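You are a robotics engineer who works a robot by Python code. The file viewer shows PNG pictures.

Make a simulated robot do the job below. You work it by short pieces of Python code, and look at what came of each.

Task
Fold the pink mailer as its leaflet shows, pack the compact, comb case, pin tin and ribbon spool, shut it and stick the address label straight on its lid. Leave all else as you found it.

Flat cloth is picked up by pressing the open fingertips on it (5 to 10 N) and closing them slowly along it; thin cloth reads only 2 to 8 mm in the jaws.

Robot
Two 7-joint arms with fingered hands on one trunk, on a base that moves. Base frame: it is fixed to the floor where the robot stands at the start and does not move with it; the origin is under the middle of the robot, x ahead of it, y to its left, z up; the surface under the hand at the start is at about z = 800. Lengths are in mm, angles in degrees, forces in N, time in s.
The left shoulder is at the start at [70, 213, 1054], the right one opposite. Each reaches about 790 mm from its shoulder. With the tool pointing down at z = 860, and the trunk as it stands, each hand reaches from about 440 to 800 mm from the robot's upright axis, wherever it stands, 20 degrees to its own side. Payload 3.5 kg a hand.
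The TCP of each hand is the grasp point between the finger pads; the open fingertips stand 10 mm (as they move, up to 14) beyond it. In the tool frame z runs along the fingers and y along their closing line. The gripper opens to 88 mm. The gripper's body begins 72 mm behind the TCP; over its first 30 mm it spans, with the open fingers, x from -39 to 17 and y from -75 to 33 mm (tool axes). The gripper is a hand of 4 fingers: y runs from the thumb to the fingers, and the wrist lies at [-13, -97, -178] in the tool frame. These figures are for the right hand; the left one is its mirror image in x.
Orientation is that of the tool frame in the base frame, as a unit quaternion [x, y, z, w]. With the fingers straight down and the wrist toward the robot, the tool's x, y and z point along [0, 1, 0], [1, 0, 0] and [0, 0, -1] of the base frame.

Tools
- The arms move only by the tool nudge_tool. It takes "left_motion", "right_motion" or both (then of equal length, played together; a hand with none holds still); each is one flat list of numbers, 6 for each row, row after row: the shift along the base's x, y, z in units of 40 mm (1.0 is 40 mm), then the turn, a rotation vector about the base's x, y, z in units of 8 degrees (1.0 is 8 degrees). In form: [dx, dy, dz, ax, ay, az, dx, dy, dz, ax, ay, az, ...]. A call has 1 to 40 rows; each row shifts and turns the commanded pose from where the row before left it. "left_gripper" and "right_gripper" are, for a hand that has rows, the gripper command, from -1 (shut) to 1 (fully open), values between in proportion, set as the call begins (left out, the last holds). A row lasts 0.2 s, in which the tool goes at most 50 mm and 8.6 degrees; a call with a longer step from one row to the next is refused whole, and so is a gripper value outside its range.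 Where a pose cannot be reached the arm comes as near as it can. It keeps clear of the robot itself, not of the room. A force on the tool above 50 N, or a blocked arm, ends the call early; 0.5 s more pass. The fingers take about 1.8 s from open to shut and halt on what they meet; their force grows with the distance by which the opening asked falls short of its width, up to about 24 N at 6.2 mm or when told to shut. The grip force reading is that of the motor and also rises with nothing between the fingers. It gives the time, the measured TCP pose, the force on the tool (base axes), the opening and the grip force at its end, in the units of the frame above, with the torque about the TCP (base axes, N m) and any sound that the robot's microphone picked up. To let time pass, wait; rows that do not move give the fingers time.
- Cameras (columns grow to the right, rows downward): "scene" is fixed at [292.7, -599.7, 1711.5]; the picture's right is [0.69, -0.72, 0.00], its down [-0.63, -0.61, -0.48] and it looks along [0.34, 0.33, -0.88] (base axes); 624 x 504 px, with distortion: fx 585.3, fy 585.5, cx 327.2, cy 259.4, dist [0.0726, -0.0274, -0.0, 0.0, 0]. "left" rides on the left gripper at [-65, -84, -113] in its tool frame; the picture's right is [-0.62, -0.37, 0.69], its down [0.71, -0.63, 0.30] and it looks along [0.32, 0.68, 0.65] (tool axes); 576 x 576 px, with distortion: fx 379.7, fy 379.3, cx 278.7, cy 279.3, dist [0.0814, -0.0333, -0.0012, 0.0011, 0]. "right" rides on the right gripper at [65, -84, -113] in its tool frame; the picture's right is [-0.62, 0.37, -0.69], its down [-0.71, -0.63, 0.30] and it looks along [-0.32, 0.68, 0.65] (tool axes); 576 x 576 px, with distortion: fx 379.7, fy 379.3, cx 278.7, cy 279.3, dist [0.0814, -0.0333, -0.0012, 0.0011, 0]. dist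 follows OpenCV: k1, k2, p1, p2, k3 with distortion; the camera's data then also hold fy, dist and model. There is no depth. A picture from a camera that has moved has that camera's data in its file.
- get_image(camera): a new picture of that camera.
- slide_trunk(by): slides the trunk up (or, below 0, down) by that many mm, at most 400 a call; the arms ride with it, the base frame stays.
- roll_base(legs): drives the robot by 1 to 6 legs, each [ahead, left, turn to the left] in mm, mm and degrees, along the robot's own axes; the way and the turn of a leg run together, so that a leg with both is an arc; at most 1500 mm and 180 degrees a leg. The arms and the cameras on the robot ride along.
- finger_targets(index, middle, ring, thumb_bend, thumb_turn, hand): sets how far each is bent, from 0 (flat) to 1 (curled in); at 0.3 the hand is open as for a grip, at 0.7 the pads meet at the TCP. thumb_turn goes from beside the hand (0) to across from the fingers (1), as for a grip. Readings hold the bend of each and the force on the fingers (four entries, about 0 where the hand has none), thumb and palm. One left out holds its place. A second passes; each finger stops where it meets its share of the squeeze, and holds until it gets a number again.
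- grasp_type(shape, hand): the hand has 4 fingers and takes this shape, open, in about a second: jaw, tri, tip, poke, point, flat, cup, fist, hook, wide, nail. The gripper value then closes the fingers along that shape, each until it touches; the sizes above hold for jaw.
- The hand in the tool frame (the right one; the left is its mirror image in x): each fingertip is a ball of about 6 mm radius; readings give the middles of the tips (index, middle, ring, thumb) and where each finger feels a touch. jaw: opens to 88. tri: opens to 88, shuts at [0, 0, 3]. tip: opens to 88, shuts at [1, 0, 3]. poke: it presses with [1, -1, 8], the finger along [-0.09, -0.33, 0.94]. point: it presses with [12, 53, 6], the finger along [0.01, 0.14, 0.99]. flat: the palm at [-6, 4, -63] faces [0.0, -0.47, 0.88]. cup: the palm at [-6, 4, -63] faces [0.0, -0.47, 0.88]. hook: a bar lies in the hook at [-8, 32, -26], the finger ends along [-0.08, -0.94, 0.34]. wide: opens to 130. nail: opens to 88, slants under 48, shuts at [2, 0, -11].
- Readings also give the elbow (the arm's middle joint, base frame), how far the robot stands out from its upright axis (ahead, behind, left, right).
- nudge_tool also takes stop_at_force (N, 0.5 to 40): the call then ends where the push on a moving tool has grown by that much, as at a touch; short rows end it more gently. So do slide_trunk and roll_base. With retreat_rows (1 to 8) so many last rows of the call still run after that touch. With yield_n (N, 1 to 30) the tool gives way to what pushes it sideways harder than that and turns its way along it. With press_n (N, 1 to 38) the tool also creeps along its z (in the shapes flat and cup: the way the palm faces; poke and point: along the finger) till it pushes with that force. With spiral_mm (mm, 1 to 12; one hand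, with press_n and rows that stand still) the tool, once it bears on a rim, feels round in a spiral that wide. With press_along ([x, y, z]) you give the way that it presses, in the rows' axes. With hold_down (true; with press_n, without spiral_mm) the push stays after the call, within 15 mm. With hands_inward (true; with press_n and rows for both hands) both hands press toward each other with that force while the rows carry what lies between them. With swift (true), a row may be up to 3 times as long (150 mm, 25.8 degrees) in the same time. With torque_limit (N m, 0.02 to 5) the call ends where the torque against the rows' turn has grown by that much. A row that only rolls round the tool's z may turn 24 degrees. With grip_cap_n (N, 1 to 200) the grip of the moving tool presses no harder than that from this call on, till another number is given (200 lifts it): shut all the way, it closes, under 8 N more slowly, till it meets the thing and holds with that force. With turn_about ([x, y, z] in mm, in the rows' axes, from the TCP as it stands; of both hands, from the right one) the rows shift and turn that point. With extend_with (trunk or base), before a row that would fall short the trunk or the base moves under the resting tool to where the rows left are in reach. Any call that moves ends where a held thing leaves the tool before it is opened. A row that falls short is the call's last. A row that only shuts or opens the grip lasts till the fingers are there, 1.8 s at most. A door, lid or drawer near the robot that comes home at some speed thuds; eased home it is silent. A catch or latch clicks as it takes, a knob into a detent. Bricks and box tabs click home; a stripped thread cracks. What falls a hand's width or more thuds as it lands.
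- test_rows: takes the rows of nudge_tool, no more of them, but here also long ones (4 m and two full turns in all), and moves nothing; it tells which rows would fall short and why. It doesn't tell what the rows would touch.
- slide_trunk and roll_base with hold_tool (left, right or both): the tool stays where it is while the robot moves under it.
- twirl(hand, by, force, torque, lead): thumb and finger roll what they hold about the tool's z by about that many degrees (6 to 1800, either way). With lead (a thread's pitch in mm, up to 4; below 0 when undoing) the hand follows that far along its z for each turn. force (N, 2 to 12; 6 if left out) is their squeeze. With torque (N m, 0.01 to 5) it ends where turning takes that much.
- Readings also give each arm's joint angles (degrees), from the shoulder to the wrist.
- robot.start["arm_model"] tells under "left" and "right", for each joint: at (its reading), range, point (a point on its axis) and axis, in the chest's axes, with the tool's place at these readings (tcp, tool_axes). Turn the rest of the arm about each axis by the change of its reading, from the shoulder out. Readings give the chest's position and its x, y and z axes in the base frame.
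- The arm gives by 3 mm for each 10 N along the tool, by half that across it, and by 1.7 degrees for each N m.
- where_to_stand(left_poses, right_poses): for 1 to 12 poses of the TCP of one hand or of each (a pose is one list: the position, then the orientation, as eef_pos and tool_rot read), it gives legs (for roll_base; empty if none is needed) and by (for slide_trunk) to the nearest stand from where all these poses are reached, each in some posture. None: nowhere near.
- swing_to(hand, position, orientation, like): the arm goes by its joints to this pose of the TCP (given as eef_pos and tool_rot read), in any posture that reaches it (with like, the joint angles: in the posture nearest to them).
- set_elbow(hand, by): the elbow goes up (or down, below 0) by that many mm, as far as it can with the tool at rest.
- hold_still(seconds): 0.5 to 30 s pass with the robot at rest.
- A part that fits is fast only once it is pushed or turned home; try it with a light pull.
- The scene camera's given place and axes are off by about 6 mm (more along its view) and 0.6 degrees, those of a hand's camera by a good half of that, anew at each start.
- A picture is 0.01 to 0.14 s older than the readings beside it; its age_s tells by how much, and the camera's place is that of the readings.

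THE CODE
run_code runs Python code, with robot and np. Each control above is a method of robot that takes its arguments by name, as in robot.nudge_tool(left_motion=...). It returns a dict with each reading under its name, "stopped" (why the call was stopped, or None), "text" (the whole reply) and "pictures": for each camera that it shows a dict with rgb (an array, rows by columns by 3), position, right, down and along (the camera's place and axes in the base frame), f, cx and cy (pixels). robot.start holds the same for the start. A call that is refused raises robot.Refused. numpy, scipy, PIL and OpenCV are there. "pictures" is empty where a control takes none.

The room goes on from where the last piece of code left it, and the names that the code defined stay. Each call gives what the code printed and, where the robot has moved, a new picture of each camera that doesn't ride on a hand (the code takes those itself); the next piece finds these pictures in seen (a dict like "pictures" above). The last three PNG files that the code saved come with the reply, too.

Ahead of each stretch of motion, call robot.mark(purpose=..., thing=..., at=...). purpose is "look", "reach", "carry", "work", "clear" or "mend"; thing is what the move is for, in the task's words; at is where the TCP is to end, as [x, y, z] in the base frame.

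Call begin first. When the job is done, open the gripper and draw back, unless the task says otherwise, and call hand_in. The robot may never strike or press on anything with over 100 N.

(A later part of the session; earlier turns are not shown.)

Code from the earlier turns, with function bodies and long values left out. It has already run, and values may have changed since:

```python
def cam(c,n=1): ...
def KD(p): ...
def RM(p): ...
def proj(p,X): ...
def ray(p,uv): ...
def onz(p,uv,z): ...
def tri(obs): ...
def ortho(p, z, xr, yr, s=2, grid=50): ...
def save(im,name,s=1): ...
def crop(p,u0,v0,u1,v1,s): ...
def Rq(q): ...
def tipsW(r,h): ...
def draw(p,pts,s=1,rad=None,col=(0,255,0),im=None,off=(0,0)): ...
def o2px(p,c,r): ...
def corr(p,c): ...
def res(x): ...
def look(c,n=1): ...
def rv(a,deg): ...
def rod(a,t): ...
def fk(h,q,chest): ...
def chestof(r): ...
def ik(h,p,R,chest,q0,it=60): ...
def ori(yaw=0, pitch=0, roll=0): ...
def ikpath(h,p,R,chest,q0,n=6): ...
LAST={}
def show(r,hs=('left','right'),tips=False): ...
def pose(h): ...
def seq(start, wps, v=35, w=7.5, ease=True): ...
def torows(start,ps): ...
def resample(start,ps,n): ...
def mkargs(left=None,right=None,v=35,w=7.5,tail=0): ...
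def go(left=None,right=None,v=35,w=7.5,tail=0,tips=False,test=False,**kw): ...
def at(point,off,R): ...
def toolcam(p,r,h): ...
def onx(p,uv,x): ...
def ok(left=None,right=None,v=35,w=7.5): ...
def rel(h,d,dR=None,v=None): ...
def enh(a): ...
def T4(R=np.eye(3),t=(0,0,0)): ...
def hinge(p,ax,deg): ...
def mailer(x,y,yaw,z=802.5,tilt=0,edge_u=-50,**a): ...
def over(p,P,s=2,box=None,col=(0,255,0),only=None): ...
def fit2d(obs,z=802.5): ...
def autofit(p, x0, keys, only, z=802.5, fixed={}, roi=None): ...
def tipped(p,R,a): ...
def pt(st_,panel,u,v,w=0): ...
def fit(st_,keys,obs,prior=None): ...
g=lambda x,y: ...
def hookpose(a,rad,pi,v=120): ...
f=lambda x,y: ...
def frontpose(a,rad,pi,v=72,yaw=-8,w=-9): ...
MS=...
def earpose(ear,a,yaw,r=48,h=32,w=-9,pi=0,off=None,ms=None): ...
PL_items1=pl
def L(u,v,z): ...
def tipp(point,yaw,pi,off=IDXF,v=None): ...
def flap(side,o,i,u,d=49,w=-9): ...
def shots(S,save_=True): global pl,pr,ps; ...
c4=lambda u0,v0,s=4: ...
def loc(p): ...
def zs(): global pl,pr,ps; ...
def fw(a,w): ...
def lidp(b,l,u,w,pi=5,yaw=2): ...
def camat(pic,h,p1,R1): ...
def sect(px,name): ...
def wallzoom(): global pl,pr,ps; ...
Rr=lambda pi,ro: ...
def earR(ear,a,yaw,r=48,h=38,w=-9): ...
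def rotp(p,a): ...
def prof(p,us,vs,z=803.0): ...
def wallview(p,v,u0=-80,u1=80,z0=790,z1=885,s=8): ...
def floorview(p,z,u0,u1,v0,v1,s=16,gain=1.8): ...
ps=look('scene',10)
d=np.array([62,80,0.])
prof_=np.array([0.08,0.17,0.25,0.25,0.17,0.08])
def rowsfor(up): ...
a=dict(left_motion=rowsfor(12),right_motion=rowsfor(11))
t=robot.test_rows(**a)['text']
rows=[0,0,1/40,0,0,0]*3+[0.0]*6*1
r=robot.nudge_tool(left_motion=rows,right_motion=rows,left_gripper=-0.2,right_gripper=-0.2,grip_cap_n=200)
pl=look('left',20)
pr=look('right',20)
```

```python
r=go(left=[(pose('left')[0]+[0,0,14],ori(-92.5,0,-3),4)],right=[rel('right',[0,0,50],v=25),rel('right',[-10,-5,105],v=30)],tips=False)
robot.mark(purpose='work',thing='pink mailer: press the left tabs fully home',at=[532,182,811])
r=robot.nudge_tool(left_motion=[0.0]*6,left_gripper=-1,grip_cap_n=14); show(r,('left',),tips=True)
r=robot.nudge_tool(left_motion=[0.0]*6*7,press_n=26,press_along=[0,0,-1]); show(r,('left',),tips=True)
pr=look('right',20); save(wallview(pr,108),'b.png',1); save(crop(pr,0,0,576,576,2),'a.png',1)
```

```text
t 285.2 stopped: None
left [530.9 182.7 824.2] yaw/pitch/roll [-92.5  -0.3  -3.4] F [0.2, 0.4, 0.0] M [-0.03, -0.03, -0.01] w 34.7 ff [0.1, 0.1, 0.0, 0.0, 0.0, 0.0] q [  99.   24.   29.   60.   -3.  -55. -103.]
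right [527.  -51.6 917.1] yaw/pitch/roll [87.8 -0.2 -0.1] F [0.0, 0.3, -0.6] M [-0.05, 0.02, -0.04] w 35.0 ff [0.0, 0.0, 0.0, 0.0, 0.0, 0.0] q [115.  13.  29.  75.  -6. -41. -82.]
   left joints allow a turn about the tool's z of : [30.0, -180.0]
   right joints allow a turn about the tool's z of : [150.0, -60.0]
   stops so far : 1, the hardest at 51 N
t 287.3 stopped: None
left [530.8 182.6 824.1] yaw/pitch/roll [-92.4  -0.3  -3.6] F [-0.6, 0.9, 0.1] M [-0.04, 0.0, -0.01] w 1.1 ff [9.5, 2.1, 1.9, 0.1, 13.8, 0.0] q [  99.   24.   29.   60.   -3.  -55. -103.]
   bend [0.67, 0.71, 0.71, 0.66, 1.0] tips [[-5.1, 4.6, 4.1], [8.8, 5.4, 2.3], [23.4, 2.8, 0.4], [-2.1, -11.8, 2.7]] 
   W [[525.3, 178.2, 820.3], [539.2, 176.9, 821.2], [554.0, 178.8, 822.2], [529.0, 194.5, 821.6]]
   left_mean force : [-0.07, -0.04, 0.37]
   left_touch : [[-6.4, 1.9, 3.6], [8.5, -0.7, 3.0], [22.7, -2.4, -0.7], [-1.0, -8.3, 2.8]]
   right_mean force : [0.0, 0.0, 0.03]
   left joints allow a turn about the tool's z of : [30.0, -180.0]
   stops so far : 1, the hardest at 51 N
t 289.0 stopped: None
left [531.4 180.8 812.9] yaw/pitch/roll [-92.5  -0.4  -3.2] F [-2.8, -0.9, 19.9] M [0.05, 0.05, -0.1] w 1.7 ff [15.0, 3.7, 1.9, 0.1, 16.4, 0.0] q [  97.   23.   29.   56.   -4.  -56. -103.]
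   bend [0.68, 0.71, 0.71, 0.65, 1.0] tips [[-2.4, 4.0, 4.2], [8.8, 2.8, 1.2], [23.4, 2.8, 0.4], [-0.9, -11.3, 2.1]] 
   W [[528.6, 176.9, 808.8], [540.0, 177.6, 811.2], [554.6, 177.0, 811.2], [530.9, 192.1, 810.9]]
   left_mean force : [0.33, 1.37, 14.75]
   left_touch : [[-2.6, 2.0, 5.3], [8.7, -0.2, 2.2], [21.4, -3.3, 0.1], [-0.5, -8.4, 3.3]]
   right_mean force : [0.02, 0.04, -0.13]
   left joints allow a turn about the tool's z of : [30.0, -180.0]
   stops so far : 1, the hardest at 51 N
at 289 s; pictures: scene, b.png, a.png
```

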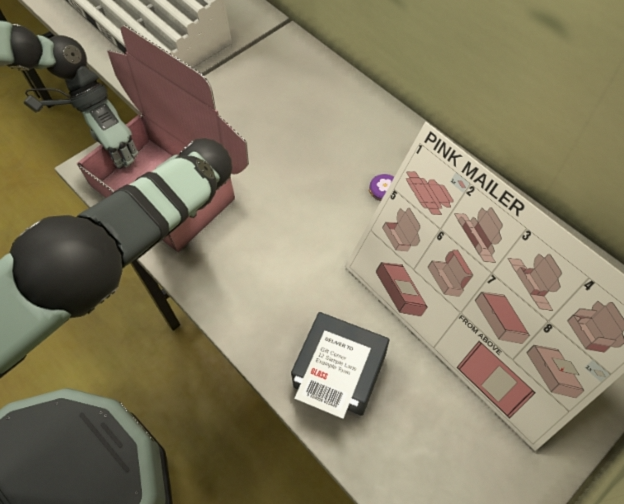

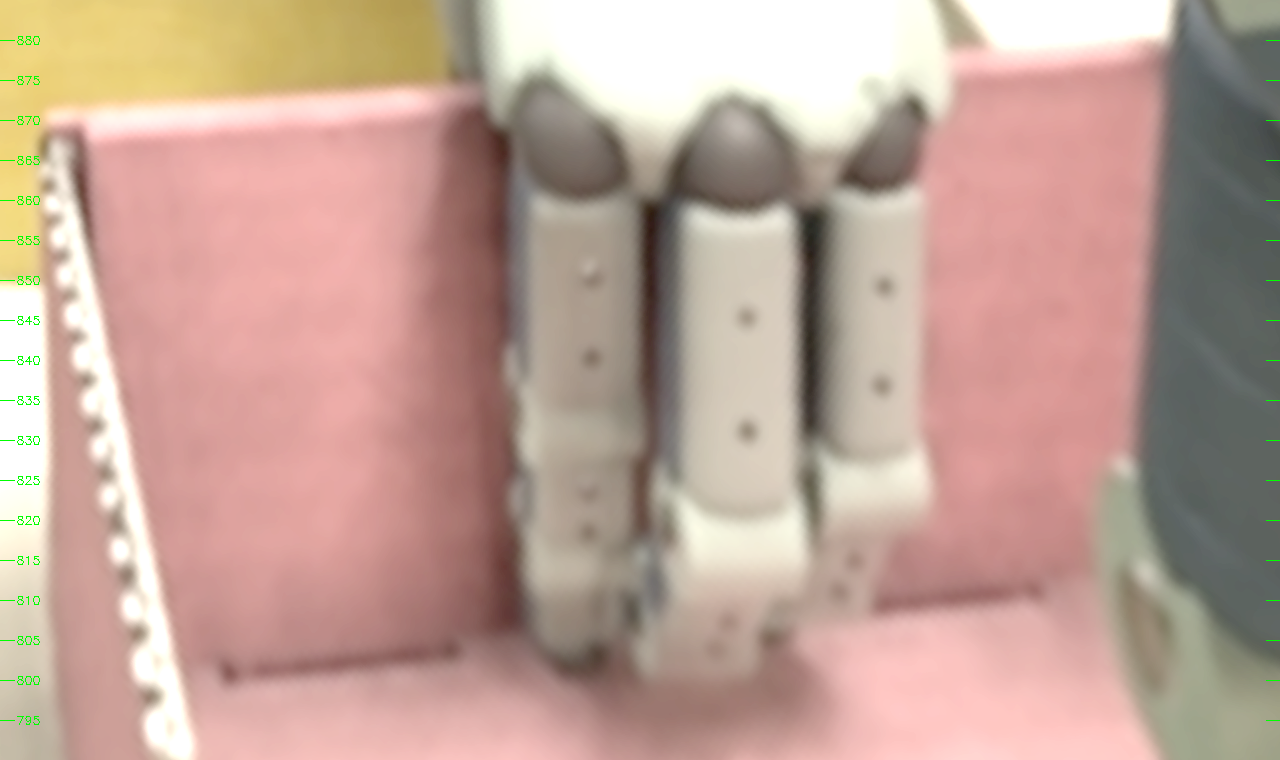

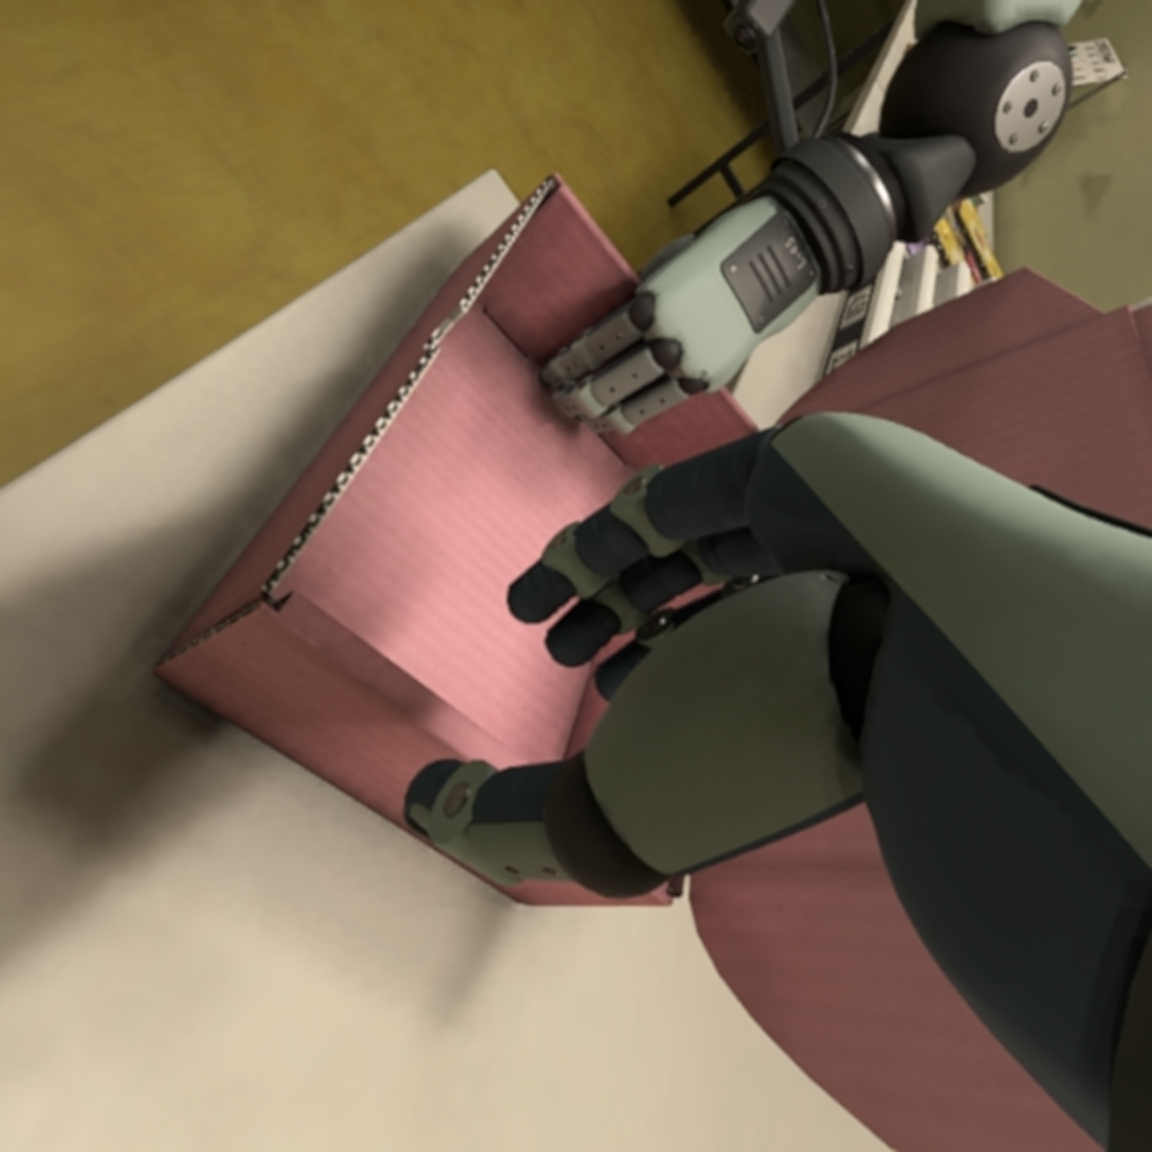

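```python
pL,RL=pose('left')
wl=[(pL+[0,0,8],RL,3),(pL+[0,0,50],RL,22),(pL+[-10,5,105],ori(-88,0),32),(np.array([430,225,960.]),ori(-70,0)),(np.array([345,262,975.]),ori(-55,0))]
wr=[(np.array([480,-130,950.]),ori(55,0)),(np.array([400,-260,980.]),ori(-10,0)),(np.array([302,-383,992.]),ori(-85,0))]
print(ok(left=wl[1:],right=wr,v=40,w=8.3))
a=mkargs(wl[1:],wr,40,8.3); print(len(a['left_motion'])//6)
def chest_of(r): return (np.array(r['chest position']),np.array(r['chest axes']).T)
q,ep,er,pts=ikpath('right',wr[1][0],wr[1][1],chest_of(LAST),LAST['right_joint angles']); q,ep,er,pts=ikpath('right',wr[2][0],wr[2][1],chest_of(LAST),q); print(q.round(),ep,er,pts.round())
def twist(frm,to):
    th=np.radians(to[2]-frm[2]); D=rv([0,0,1],-frm[2])[:2,:2]@(np.array(to[:2],float)-frm[:2])
    if abs(th)>1e-3: c=1/np.tan(th/2); D=th/2*np.array([[c,1],[-1,c]])@D
    return [float(round(D[0],1)),float(round(D[1],1)),float(round(to[2]-frm[2],1))]
print(twist(np.array(LAST['robot x, y, heading']),[260,-290,60]))
```

```text
True
22
[160.  19.   6. 139.  58.  -8.  67.] 0.009854479569300398 0.005434489767010942 [[  36. -146. 1155.]
 [  36. -213. 1155.]
 [  64. -243. 1234.]
 [ 158. -308. 1408.]
 [ 268. -242. 1225.]
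 [ 281. -288. 1170.]
 [ 284. -321. 1126.]]
[117.6, -417.2, 60.3]
at 289 s; pictures: scene
```

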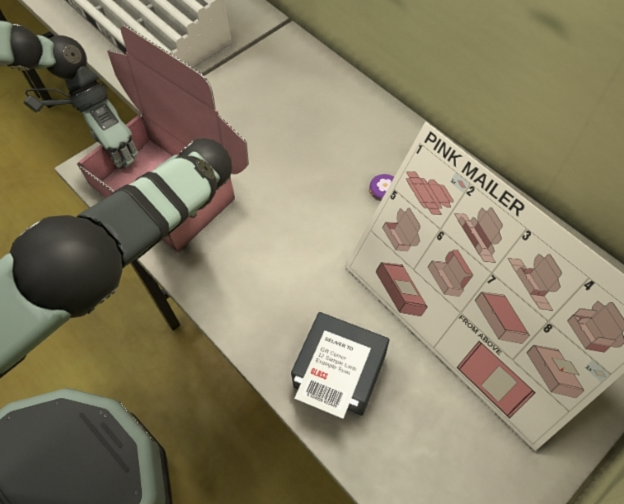

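```python
print('skirting',onz(pl,[g(835,303),g(1055,98)],0).round())
r=robot.nudge_tool(left_motion=[0,0,3.5/40,0,0,0]*2+[0.0]*6,left_gripper=-0.2,grip_cap_n=200); show(r,('left',))
if r['left_gripper_width']>25:
    robot.mark(purpose='reach',thing='compact',at=[760,-190,990])
    pL,RL=pose('left')
    wl=[(pL+[0,0,45],RL,18),(pL+[-10,5,100],ori(-88,0),25),(np.array([430,225,960.]),ori(-70,0),14),(np.array([345,262,975.]),ori(-55,0),12)]
    r=go(left=wl,right=wr,v=40,w=8.3,right_gripper=0.85)
MS.update(x=544,y=68,yaw=3); shots(MS)
```

```text
skirting [[  40. -760.    0.]
 [-390. -744.    0.]]
t 290.1 stopped: None
left [530.2 181.2 812.1] yaw/pitch/roll [-92.6  -0.3  -3.2] F [-0.8, 0.1, 4.1] M [-0.03, 0.01, -0.01] w 17.2 ff [1.4, 3.2, 0.0, 0.0, 0.0, 0.0] q [  97.   23.   29.   57.   -4.  -55. -103.]
   left_touch : [[-2.8, 9.1, 8.8], [11.6, 8.6, 7.5], None, None]
   left joints allow a turn about the tool's z of : [30.0, -180.0]
   stops so far : 1, the hardest at 51 N
at 290 s; pictures: scene, a.png, b.png, c.png
```

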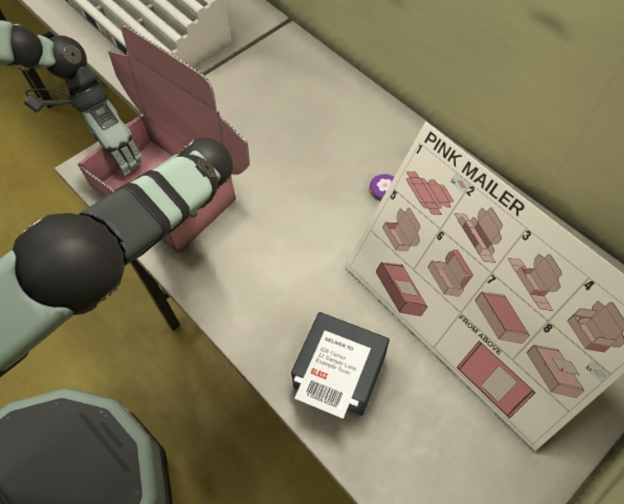

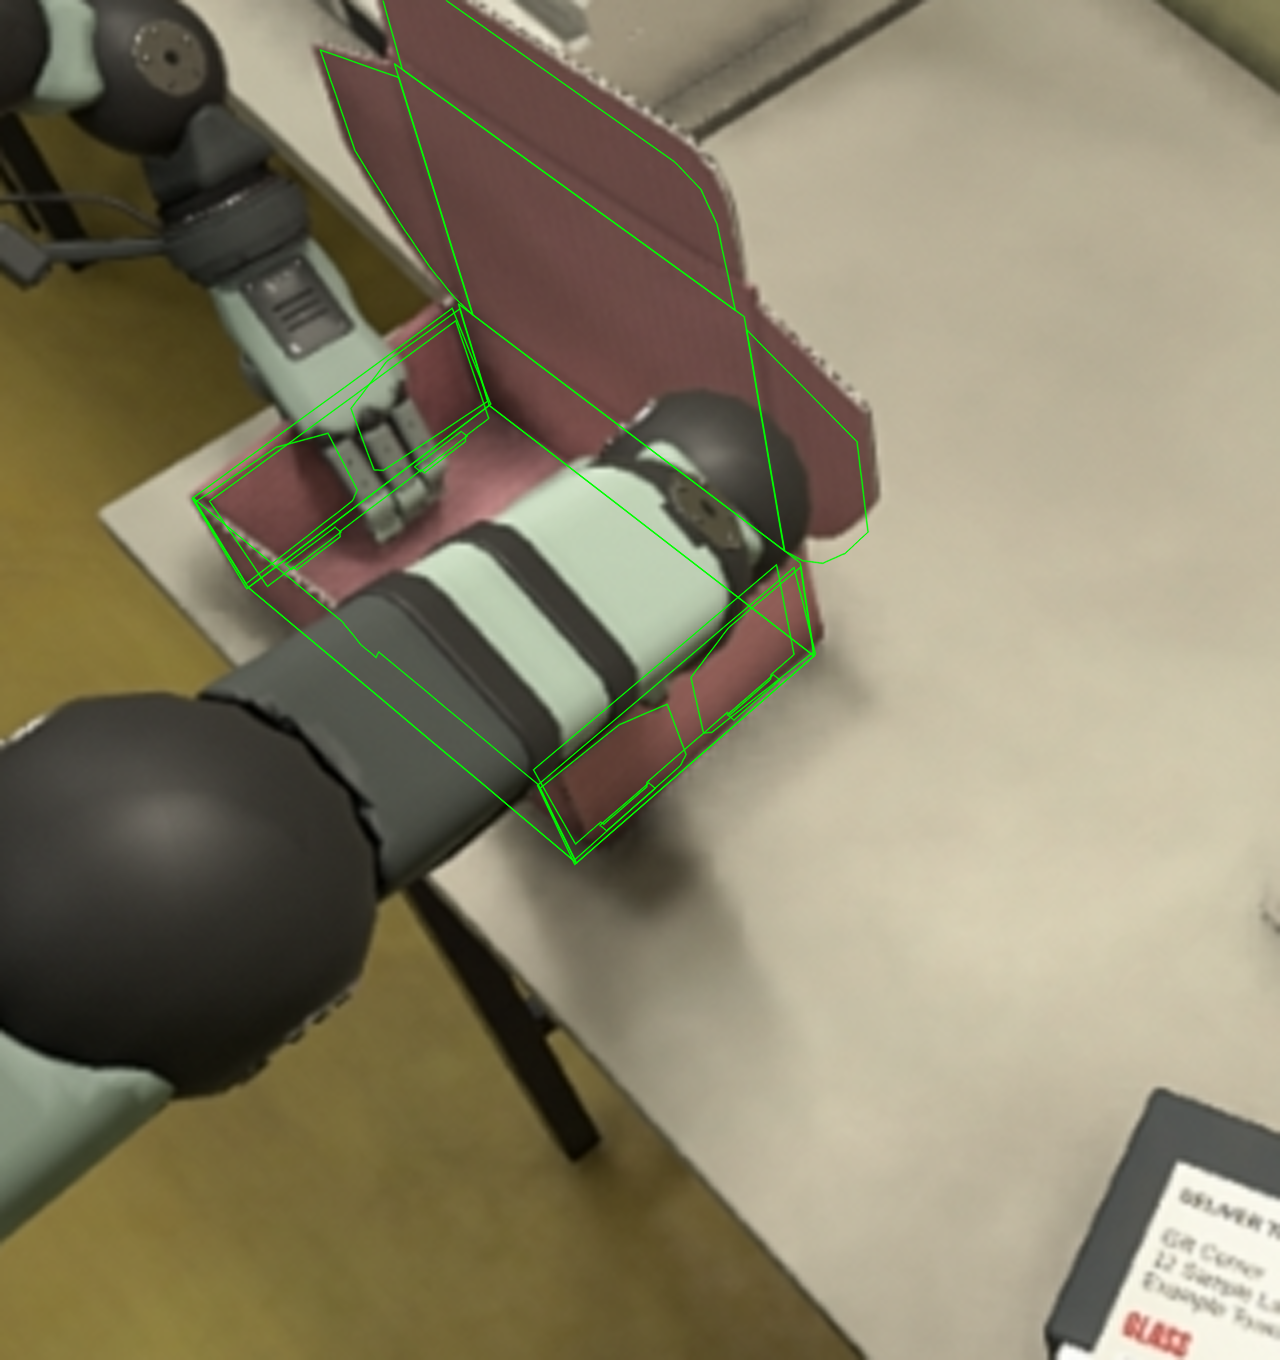

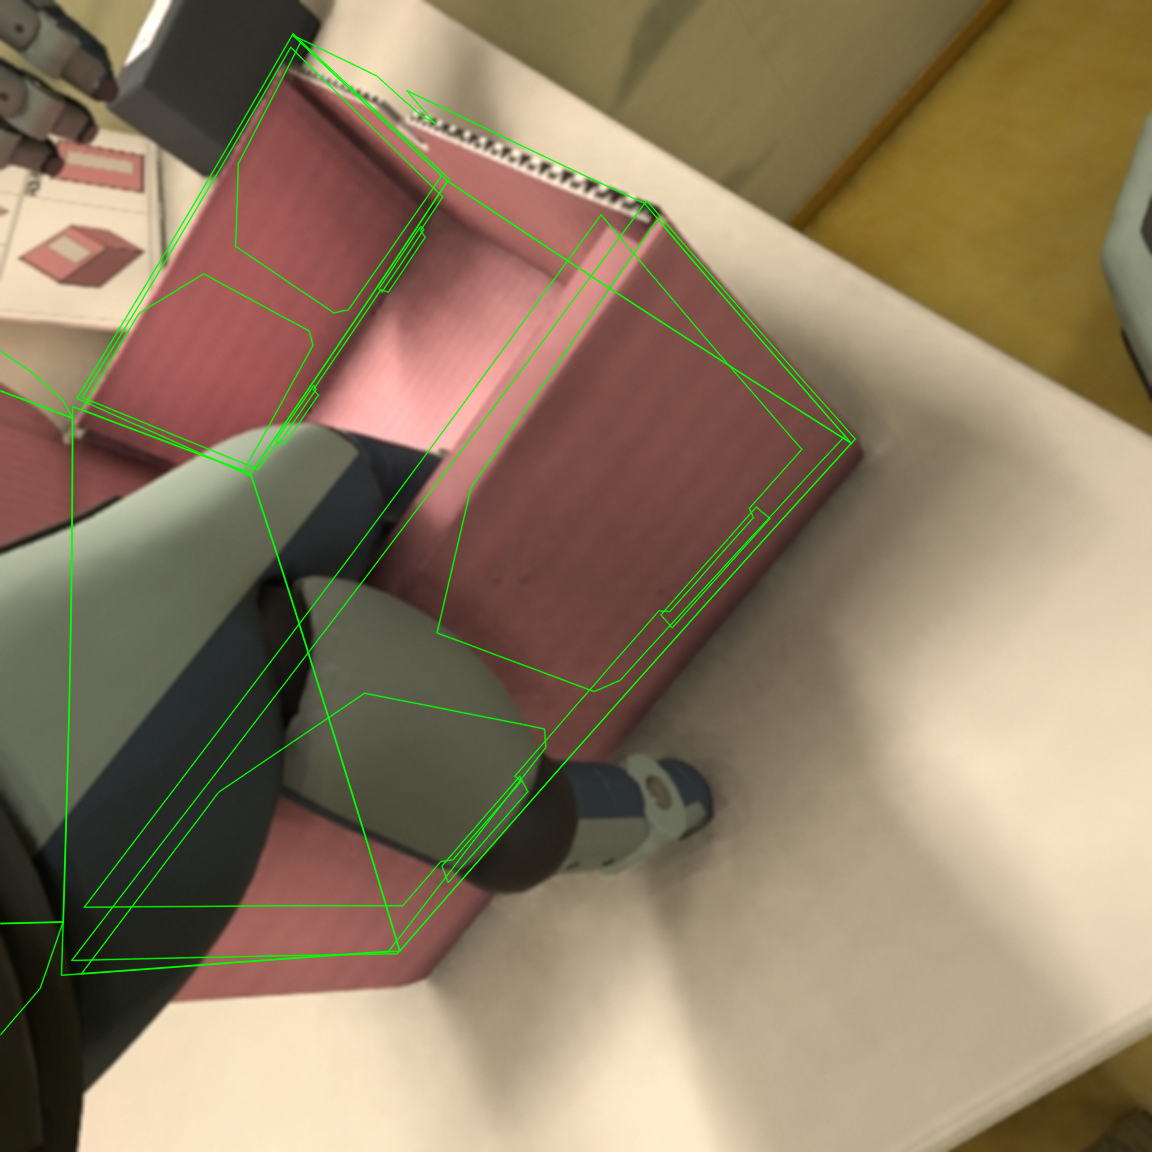

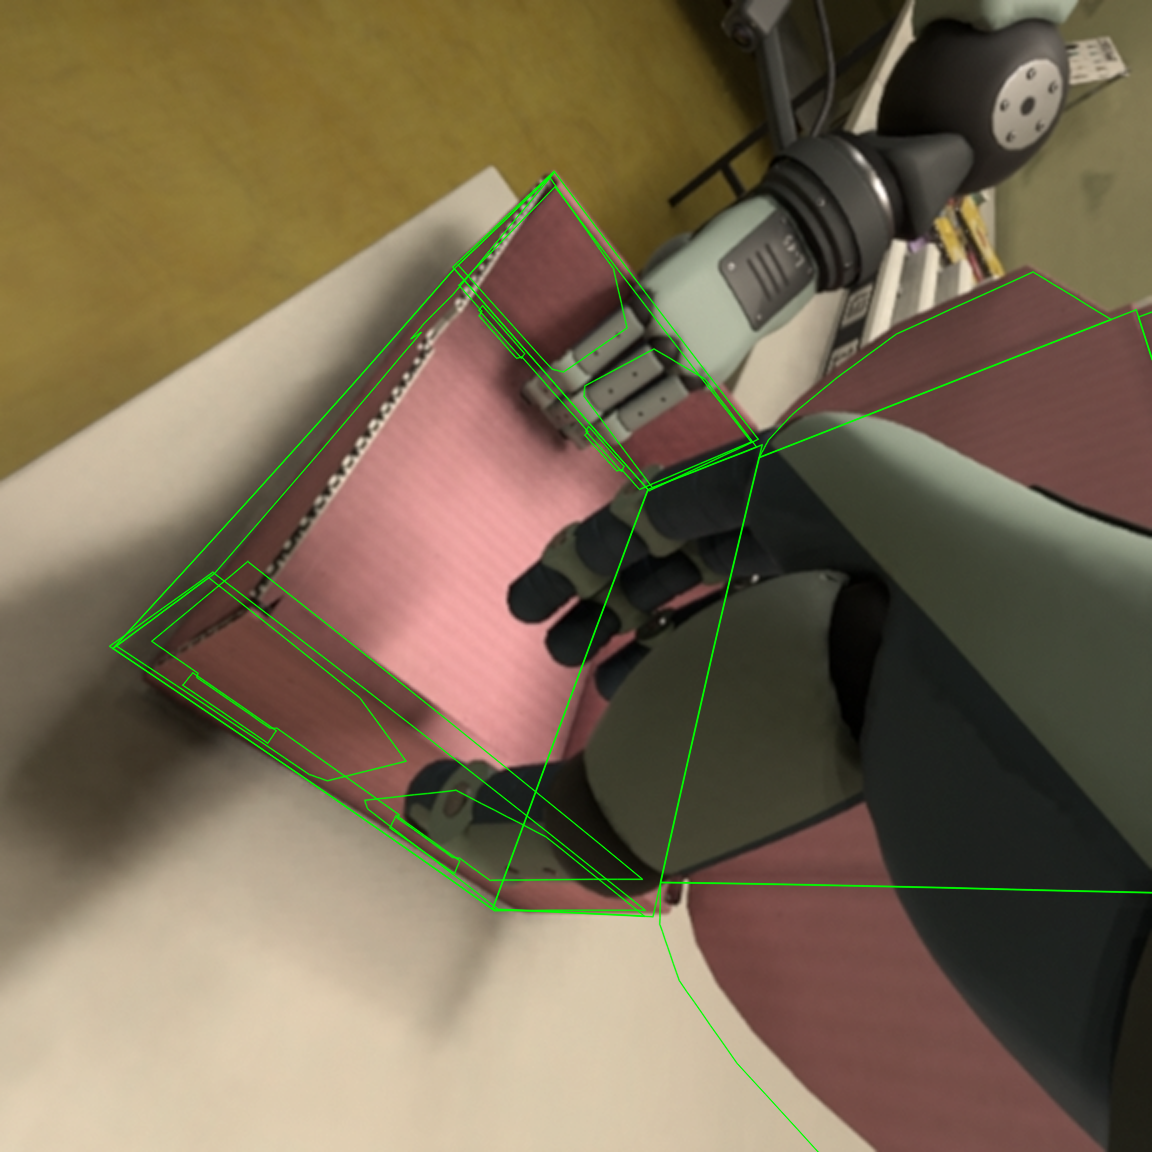

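```python
robot.mark(purpose='reach',thing='compact',at=[760,-190,990])
pL,RL=pose('left')
wl=[(pL+[0,0,45],RL,15),(pL+[-10,5,100],ori(-88,0),20),(np.array([430,225,960.]),ori(-70,0),14),(np.array([345,262,975.]),ori(-55,0),12)]
if ok(left=wl,right=wr,v=40,w=8.3):
    r=go(left=wl,right=wr,v=40,w=8.3,right_gripper=0.85,grip_cap_n=200)
MS.update(x=549,y=70,yaw=5); shots(MS); PR_label1=look('right',6); save(crop(PR_label1,0,0,576,576,2),'c.png',1); print(r['stands out'],r['right_elbow'],r['left_elbow'])
```

```text
t 295.9 stopped: None
left [345.3 263.6 972.2] yaw/pitch/roll [-55.2  -0.2  -0.3] F [0.1, -0.1, -0.3] M [-0.03, 0.0, -0.01] w 35.6 ff [0.0, 0.0, 0.0, 0.1, 0.1, 0.0] q [168.  81.  19. 131.  52. -16. -92.]
right [ 301.5 -385.3  991.8] yaw/pitch/roll [-85.2  -0.    0. ] F [-0.8, -0.2, -0.4] M [-0.02, 0.01, -0.01] w 79.7 ff [0.0, 0.0, 0.1, 0.0, 0.0, 0.0] q [161.  18.   4. 140.  55.  -8.  67.]
   left joints allow a turn about the tool's z of : [130.0, -30.0]
   right joints allow a turn about the tool's z of : [160.0, -10.0]
   stops so far : 1, the hardest at 51 N
[431.0, 265.0, 575.0, 447.0] [156.5, -299.8, 1411.4] [77.8, 502.6, 1203.2]
at 296 s; pictures: scene, a.png, b.png, c.png
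```

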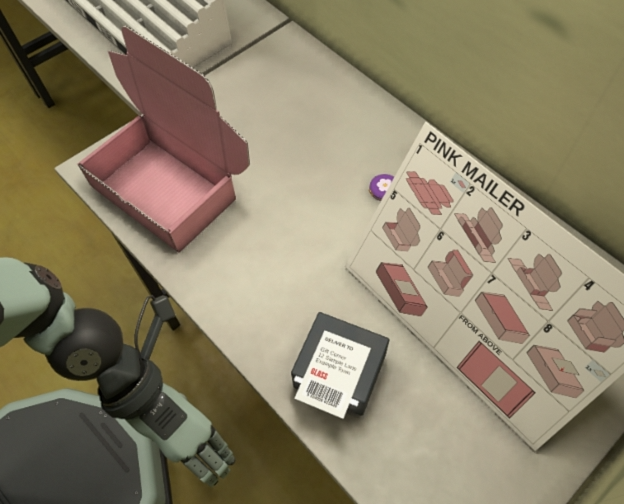

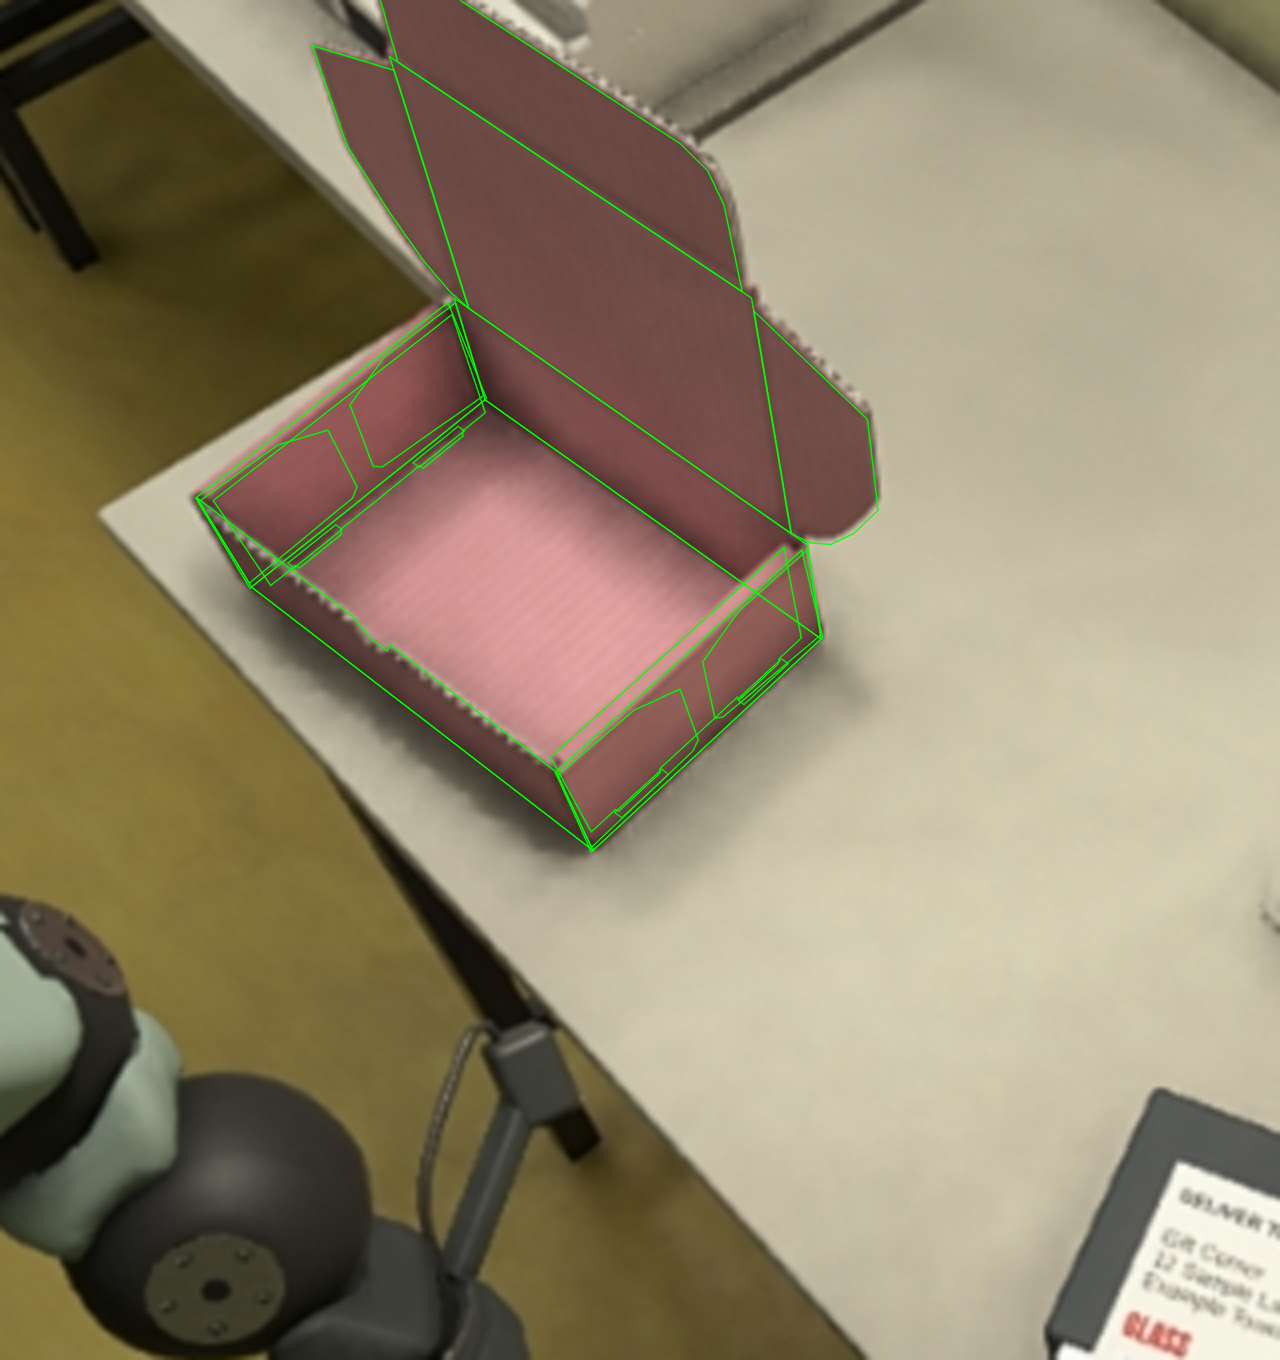

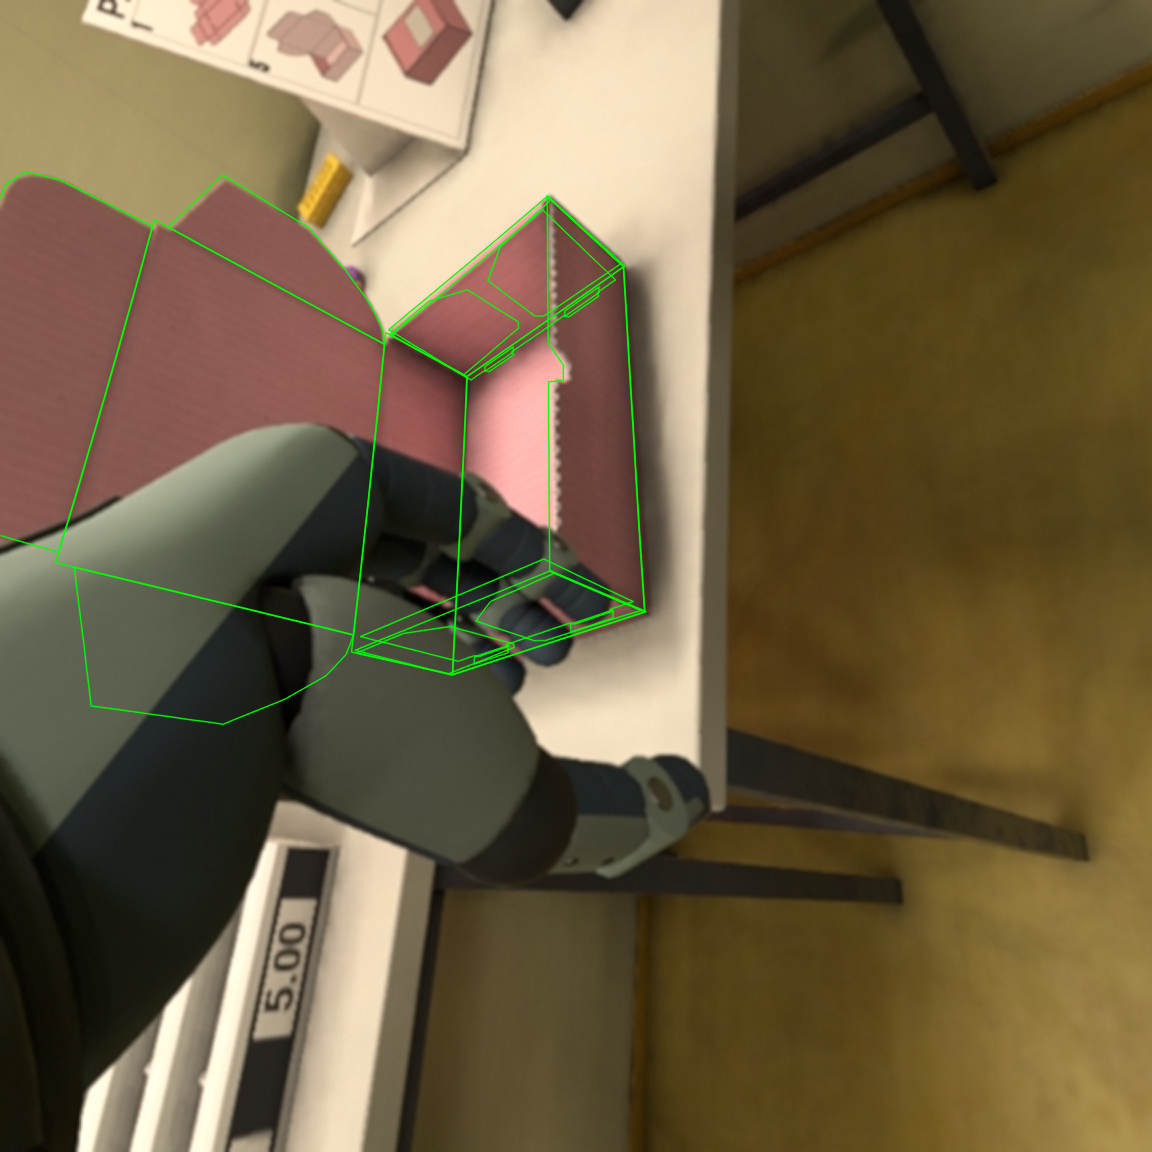

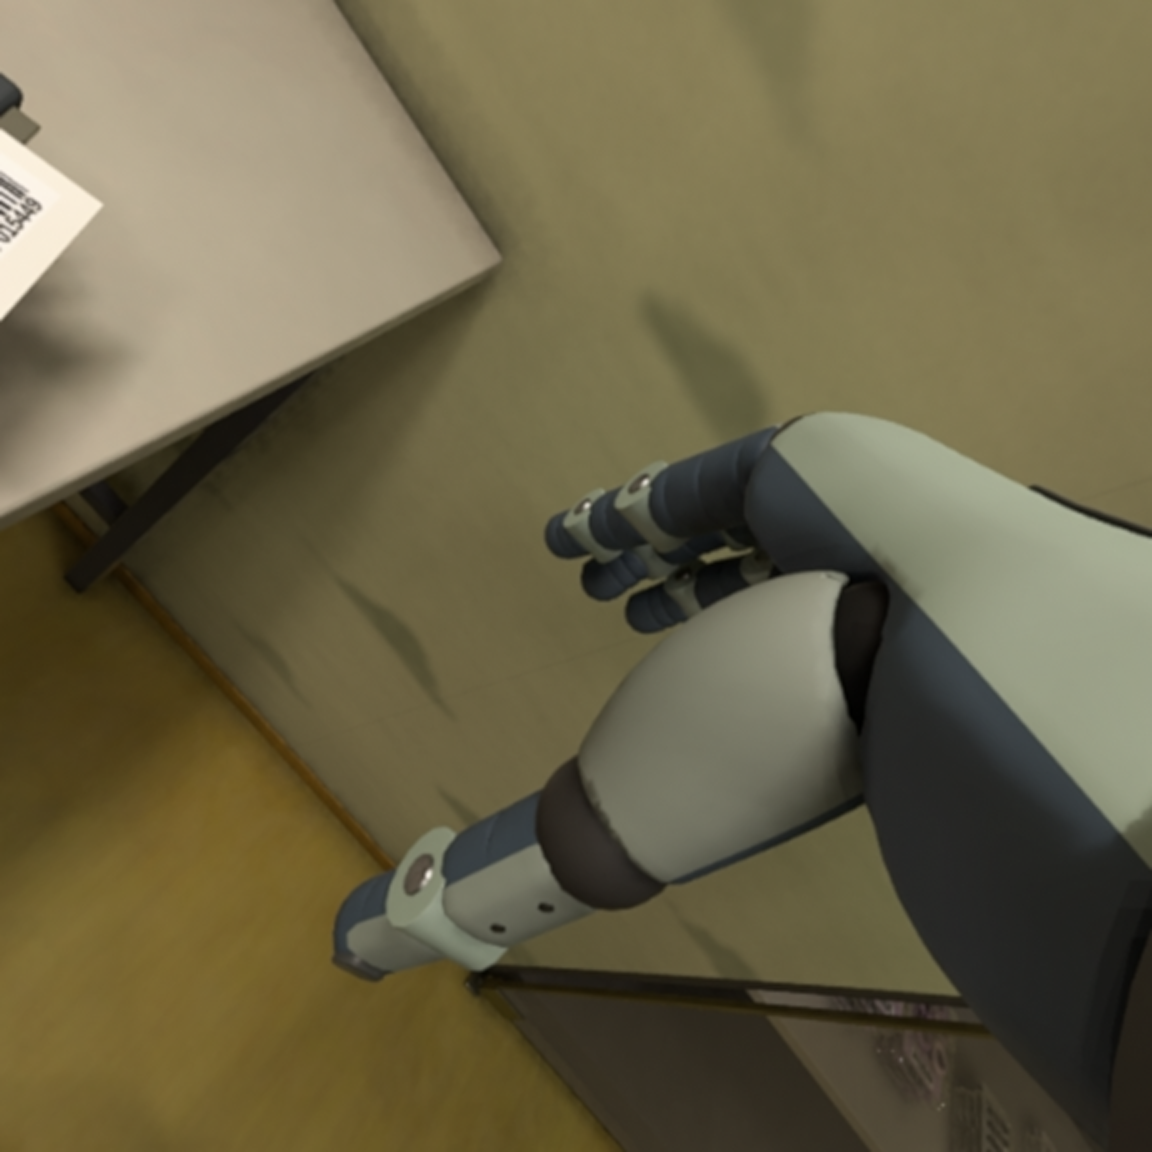

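```python
pl=look('left',10); PL_items2=pl
save(crop(pl,30,0,260,160,6),'a.png',1)
print('leg',onz(pl,[g(985,185)],0).round(),onz(PR_label1,[g(75,588)],0).round(),'skirt',onz(pl,[g(745,278),g(1145,88)],0).round(),onz(PR_label1,[g(125,578),g(385,868)],0).round(),'cab',onz(PR_label1,[g(470,985),g(610,1145)],0).round())
print('table corner',onz(PR_label1,[g(500,258),g(335,5),g(5,510)],800).round())
c=c4(300,90,3)
print('stand top-left',tri([(pl,[g(82,20)]),(ps,[c(377,95)])]))
print('stand front-left',tri([(pl,[g(467,152)]),(ps,[c(140,535)])]))
print('base rear-left',onz(pl,[g(352,243)],802).round(),'strut foot',onz(pl,[g(370,175)],802).round())
c2=c4(0,80,7)
print('strut foot tri',tri([(pl,[g(370,175)]),(PL_items1,[c2(570,370)])]))
```

```text
leg [[ 434. -736.    0.]] [[ 429. -723.    0.]] skirt [[ 848. -805.    0.]
 [ 233. -762.    0.]] [[ 404. -777.    0.]
 [-162. -747.    0.]] cab [[-399. -716.    0.]
 [-792. -698.    0.]]
table corner [[ 395. -759.  800.]
 [ 564. -767.  800.]
 [ 409. -416.  800.]]
stand top-left (array([ 819.66, -297.82, 1063.57]), [1.7352723652206852, 1.735272365220769])
stand front-left (array([ 671.83, -289.23,  800.05]), [0.5970377703133285, 0.5970377703133967])
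base rear-left [[ 857. -303.  802.]] strut foot [[ 844. -386.  802.]]
strut foot tri (array([ 847.15, -390.45,  800.48]), [0.16242651401082278, 0.1624265140108541])
at 296 s; pictures: a.png
```

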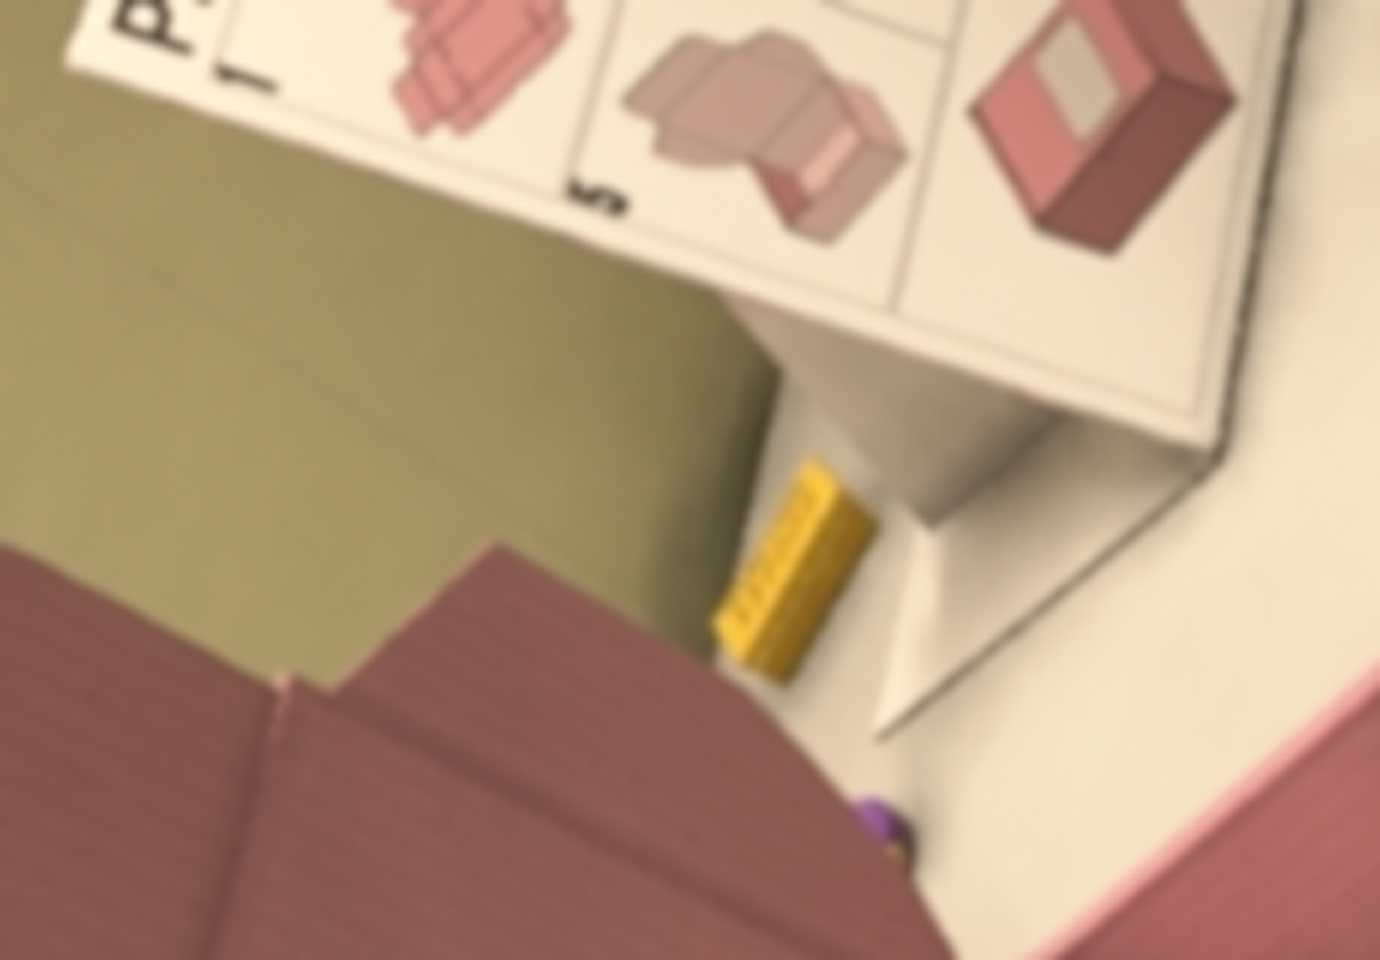

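```python
def quad_pts(a,b,c_,d,n=30):
    a,b,c_,d=map(lambda x:np.array(x,float),(a,b,c_,d)); s,t=np.meshgrid(np.linspace(0,1,n),np.linspace(0,1,n)); s=s.ravel()[:,None]; t=t.ravel()[:,None]
    return a*(1-s)*(1-t)+b*s*(1-t)+c_*s*t+d*(1-s)*t
STAND=np.vstack([quad_pts((672,-289,800),(642,-705,800),(790,-714,1064),(820,-298,1064),70),quad_pts((847,-390,800),(830,-620,800),(790,-617,1040),(807,-387,1040),40),quad_pts((672,-289,802),(642,-705,802),(827,-718,802),(857,-302,802),30)])
from scipy.spatial import cKDTree
KS=cKDTree(STAND)
def lidpts(S):
    P,_=mailer(**S); out=[]
    for k in ('lid','tuck','dL','dR','back'):
        q=np.array(P[k]); m=q.mean(0)
        for i in range(len(q)):
            e=np.linspace(q[i],q[(i+1)%len(q)],14)
            for s in np.linspace(0,1,8): out.append(m+(e-m)*s)
    return np.vstack(out)
# spheres of the right hand in the tool frame (x,y,z,r)
HS=np.array([[5,46,2,8],[-9,47,3,8],[-23,47,0,8],[0,-47,1,8],[5,42,-25,10],[-23,42,-25,10],[-25,15,-58,14],[5,15,-58,14],[0,-40,-35,16],[-10,-20,-80,30],[-10,-50,-100,32],[-13,-64,-134,40],[-13,-97,-178,46],[65,-84,-113,22],[72,-100,-128,22],[30,-75,-125,16]],float)
def handpts(p,R,h='right'):
    q=HS.copy()
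    if h=='left': q[:,0]*=-1
    return p+q[:,:3]@R.T,q[:,3]
def arcpose(frm,leg,t):
    th=np.radians(leg[2]*t); a=np.array(leg[:2])*t
    V=np.eye(2) if abs(th)<1e-6 else np.array([[np.sin(th),-(1-np.cos(th))],[1-np.cos(th),np.sin(th)]])/th
    return np.r_[np.array(frm[:2])+rv([0,0,1],frm[2])[:2,:2]@V@a,frm[2]+leg[2]*t]
def ride(p,R,frm,to):
    D=rv([0,0,1],to[2]-frm[2]); return np.r_[to[:2],0]+D@(p-np.r_[frm[:2],0]),D@R
frm=np.array(LAST['robot x, y, heading']); KL=cKDTree(lidpts(MS))
for tgt in ([260,-290,60],[255,-275,61]):
    leg=twist(frm,tgt); print(leg)
    for t in np.linspace(0.5,1,11):
        b=arcpose(frm,leg,t); p,R=ride(*pose('right'),frm,b); X,rr=handpts(p,R); pl_,Rl_=ride(*pose('left'),frm,b); XL,rl=handpts(pl_,Rl_,'left')
        print(round(t,2),b.round(),p.round(),'stand',(KS.query(X)[0]-rr).min().round(),'lid',(KL.query(X)[0]-rr).min().round(),'left',pl_.round())
```

```text
[118.0, -417.0, 60.4]
0.5 [  73. -185.   30.] [ 558. -348.  992.] stand 152.0 lid 191.0 left [269. 235. 972.]
0.55 [  89. -200.   33.] [ 582. -337.  992.] stand 130.0 lid 177.0 left [263. 230. 972.]
0.6 [ 106. -214.   36.] [ 605. -325.  992.] stand 110.0 lid 164.0 left [257. 224. 972.]
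0.65 [ 123. -227.   39.] [ 627. -311.  992.] stand 89.0 lid 151.0 left [251. 219. 972.]
0.7 [ 141. -239.   42.] [ 649. -297.  992.] stand 70.0 lid 139.0 left [245. 213. 972.]
0.75 [ 160. -250.   45.] [ 670. -281.  992.] stand 52.0 lid 128.0 left [240. 207. 972.]
0.8 [ 179. -260.   48.] [ 690. -264.  992.] stand 35.0 lid 120.0 left [235. 200. 972.]
0.85 [ 198. -269.   51.] [ 709. -246.  992.] stand 26.0 lid 108.0 left [230. 193. 972.]
0.9 [ 219. -277.   54.] [ 728. -227.  992.] stand 23.0 lid 96.0 left [226. 186. 972.]
0.95 [ 239. -284.   57.] [ 745. -208.  992.] stand 38.0 lid 86.0 left [222. 179. 972.]
1.0 [ 260. -290.   60.] [ 761. -187.  992.] stand 61.0 lid 77.0 left [218. 172. 972.]
[117.9, -402.5, 61.4]
0.5 [  72. -178.   30.] [ 558. -336.  992.] stand 152.0 lid 184.0 left [265. 244. 972.]
0.55 [  88. -192.   33.] [ 582. -324.  992.] stand 131.0 lid 169.0 left [257. 240. 972.]
0.6 [ 104. -205.   36.] [ 604. -311.  992.] stand 111.0 lid 154.0 left [250. 235. 972.]
0.65 [ 121. -217.   40.] [ 626. -296.  992.] stand 91.0 lid 141.0 left [244. 230. 972.]
0.7 [ 139. -228.   43.] [ 648. -280.  992.] stand 73.0 lid 129.0 left [237. 225. 972.]
0.75 [ 157. -239.   46.] [ 668. -263.  992.] stand 55.0 lid 118.0 left [231. 219. 972.]
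0.8 [ 176. -248.   49.] [ 687. -245.  992.] stand 44.0 lid 104.0 left [225. 213. 972.]
0.85 [ 195. -256.   52.] [ 706. -226.  992.] stand 40.0 lid 90.0 left [220. 206. 972.]
0.9 [ 215. -264.   55.] [ 723. -206.  992.] stand 44.0 lid 77.0 left [215. 200. 972.]
0.95 [ 235. -270.   58.] [ 739. -185.  992.] stand 61.0 lid 66.0 left [210. 193. 972.]
1.0 [ 255. -275.   61.] [ 754. -163.  992.] stand 85.0 lid 59.0 left [205. 186. 972.]
at 296 s; pictures: none, as the robot has not moved
```

```python
leg=twist(frm,[257,-270,61])
r=robot.roll_base(legs=[leg]); show(r); print(r['robot x, y, heading'],r['chest position'],r['right_elbow'])
ps=look('scene',4); pr=look('right',8); pl=look('left',3); PR_a=pr
save(crop(pr,0,0,576,576,2),'a.png',1); save(crop(ps,0,0,624,504,2),'b.png',1); save(crop(pl,0,0,576,576,2),'c.png',1)
```

```text
t 299.1 stopped: None
left [213.6 187.  973. ] yaw/pitch/roll [ 5.4 -0.1 -0.2] F [0.0, 0.3, -0.5] M [0.04, 0.0, 0.03] w 35.6 ff [0.0, 0.1, 0.0, 0.0, 0.1, 0.0] q [168.  81.  19. 131.  52. -16. -92.]
right [ 754.  -172.1  992. ] yaw/pitch/roll [-24.7   0.1   0.2] F [-0.1, 0.1, 0.7] M [0.0, -0.04, 0.04] w 79.7 ff [0.1, 0.1, 0.0, 0.0, 0.1, 0.1] q [161.  18.   4. 140.  55.  -8.  67.]
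   stops so far : 1, the hardest at 51 N
[255.7, -273.4, 60.1] [256.6, -269.2, 1155.4] [613.6, -258.2, 1410.3]
at 299 s; pictures: scene, a.png, b.png, c.png
```

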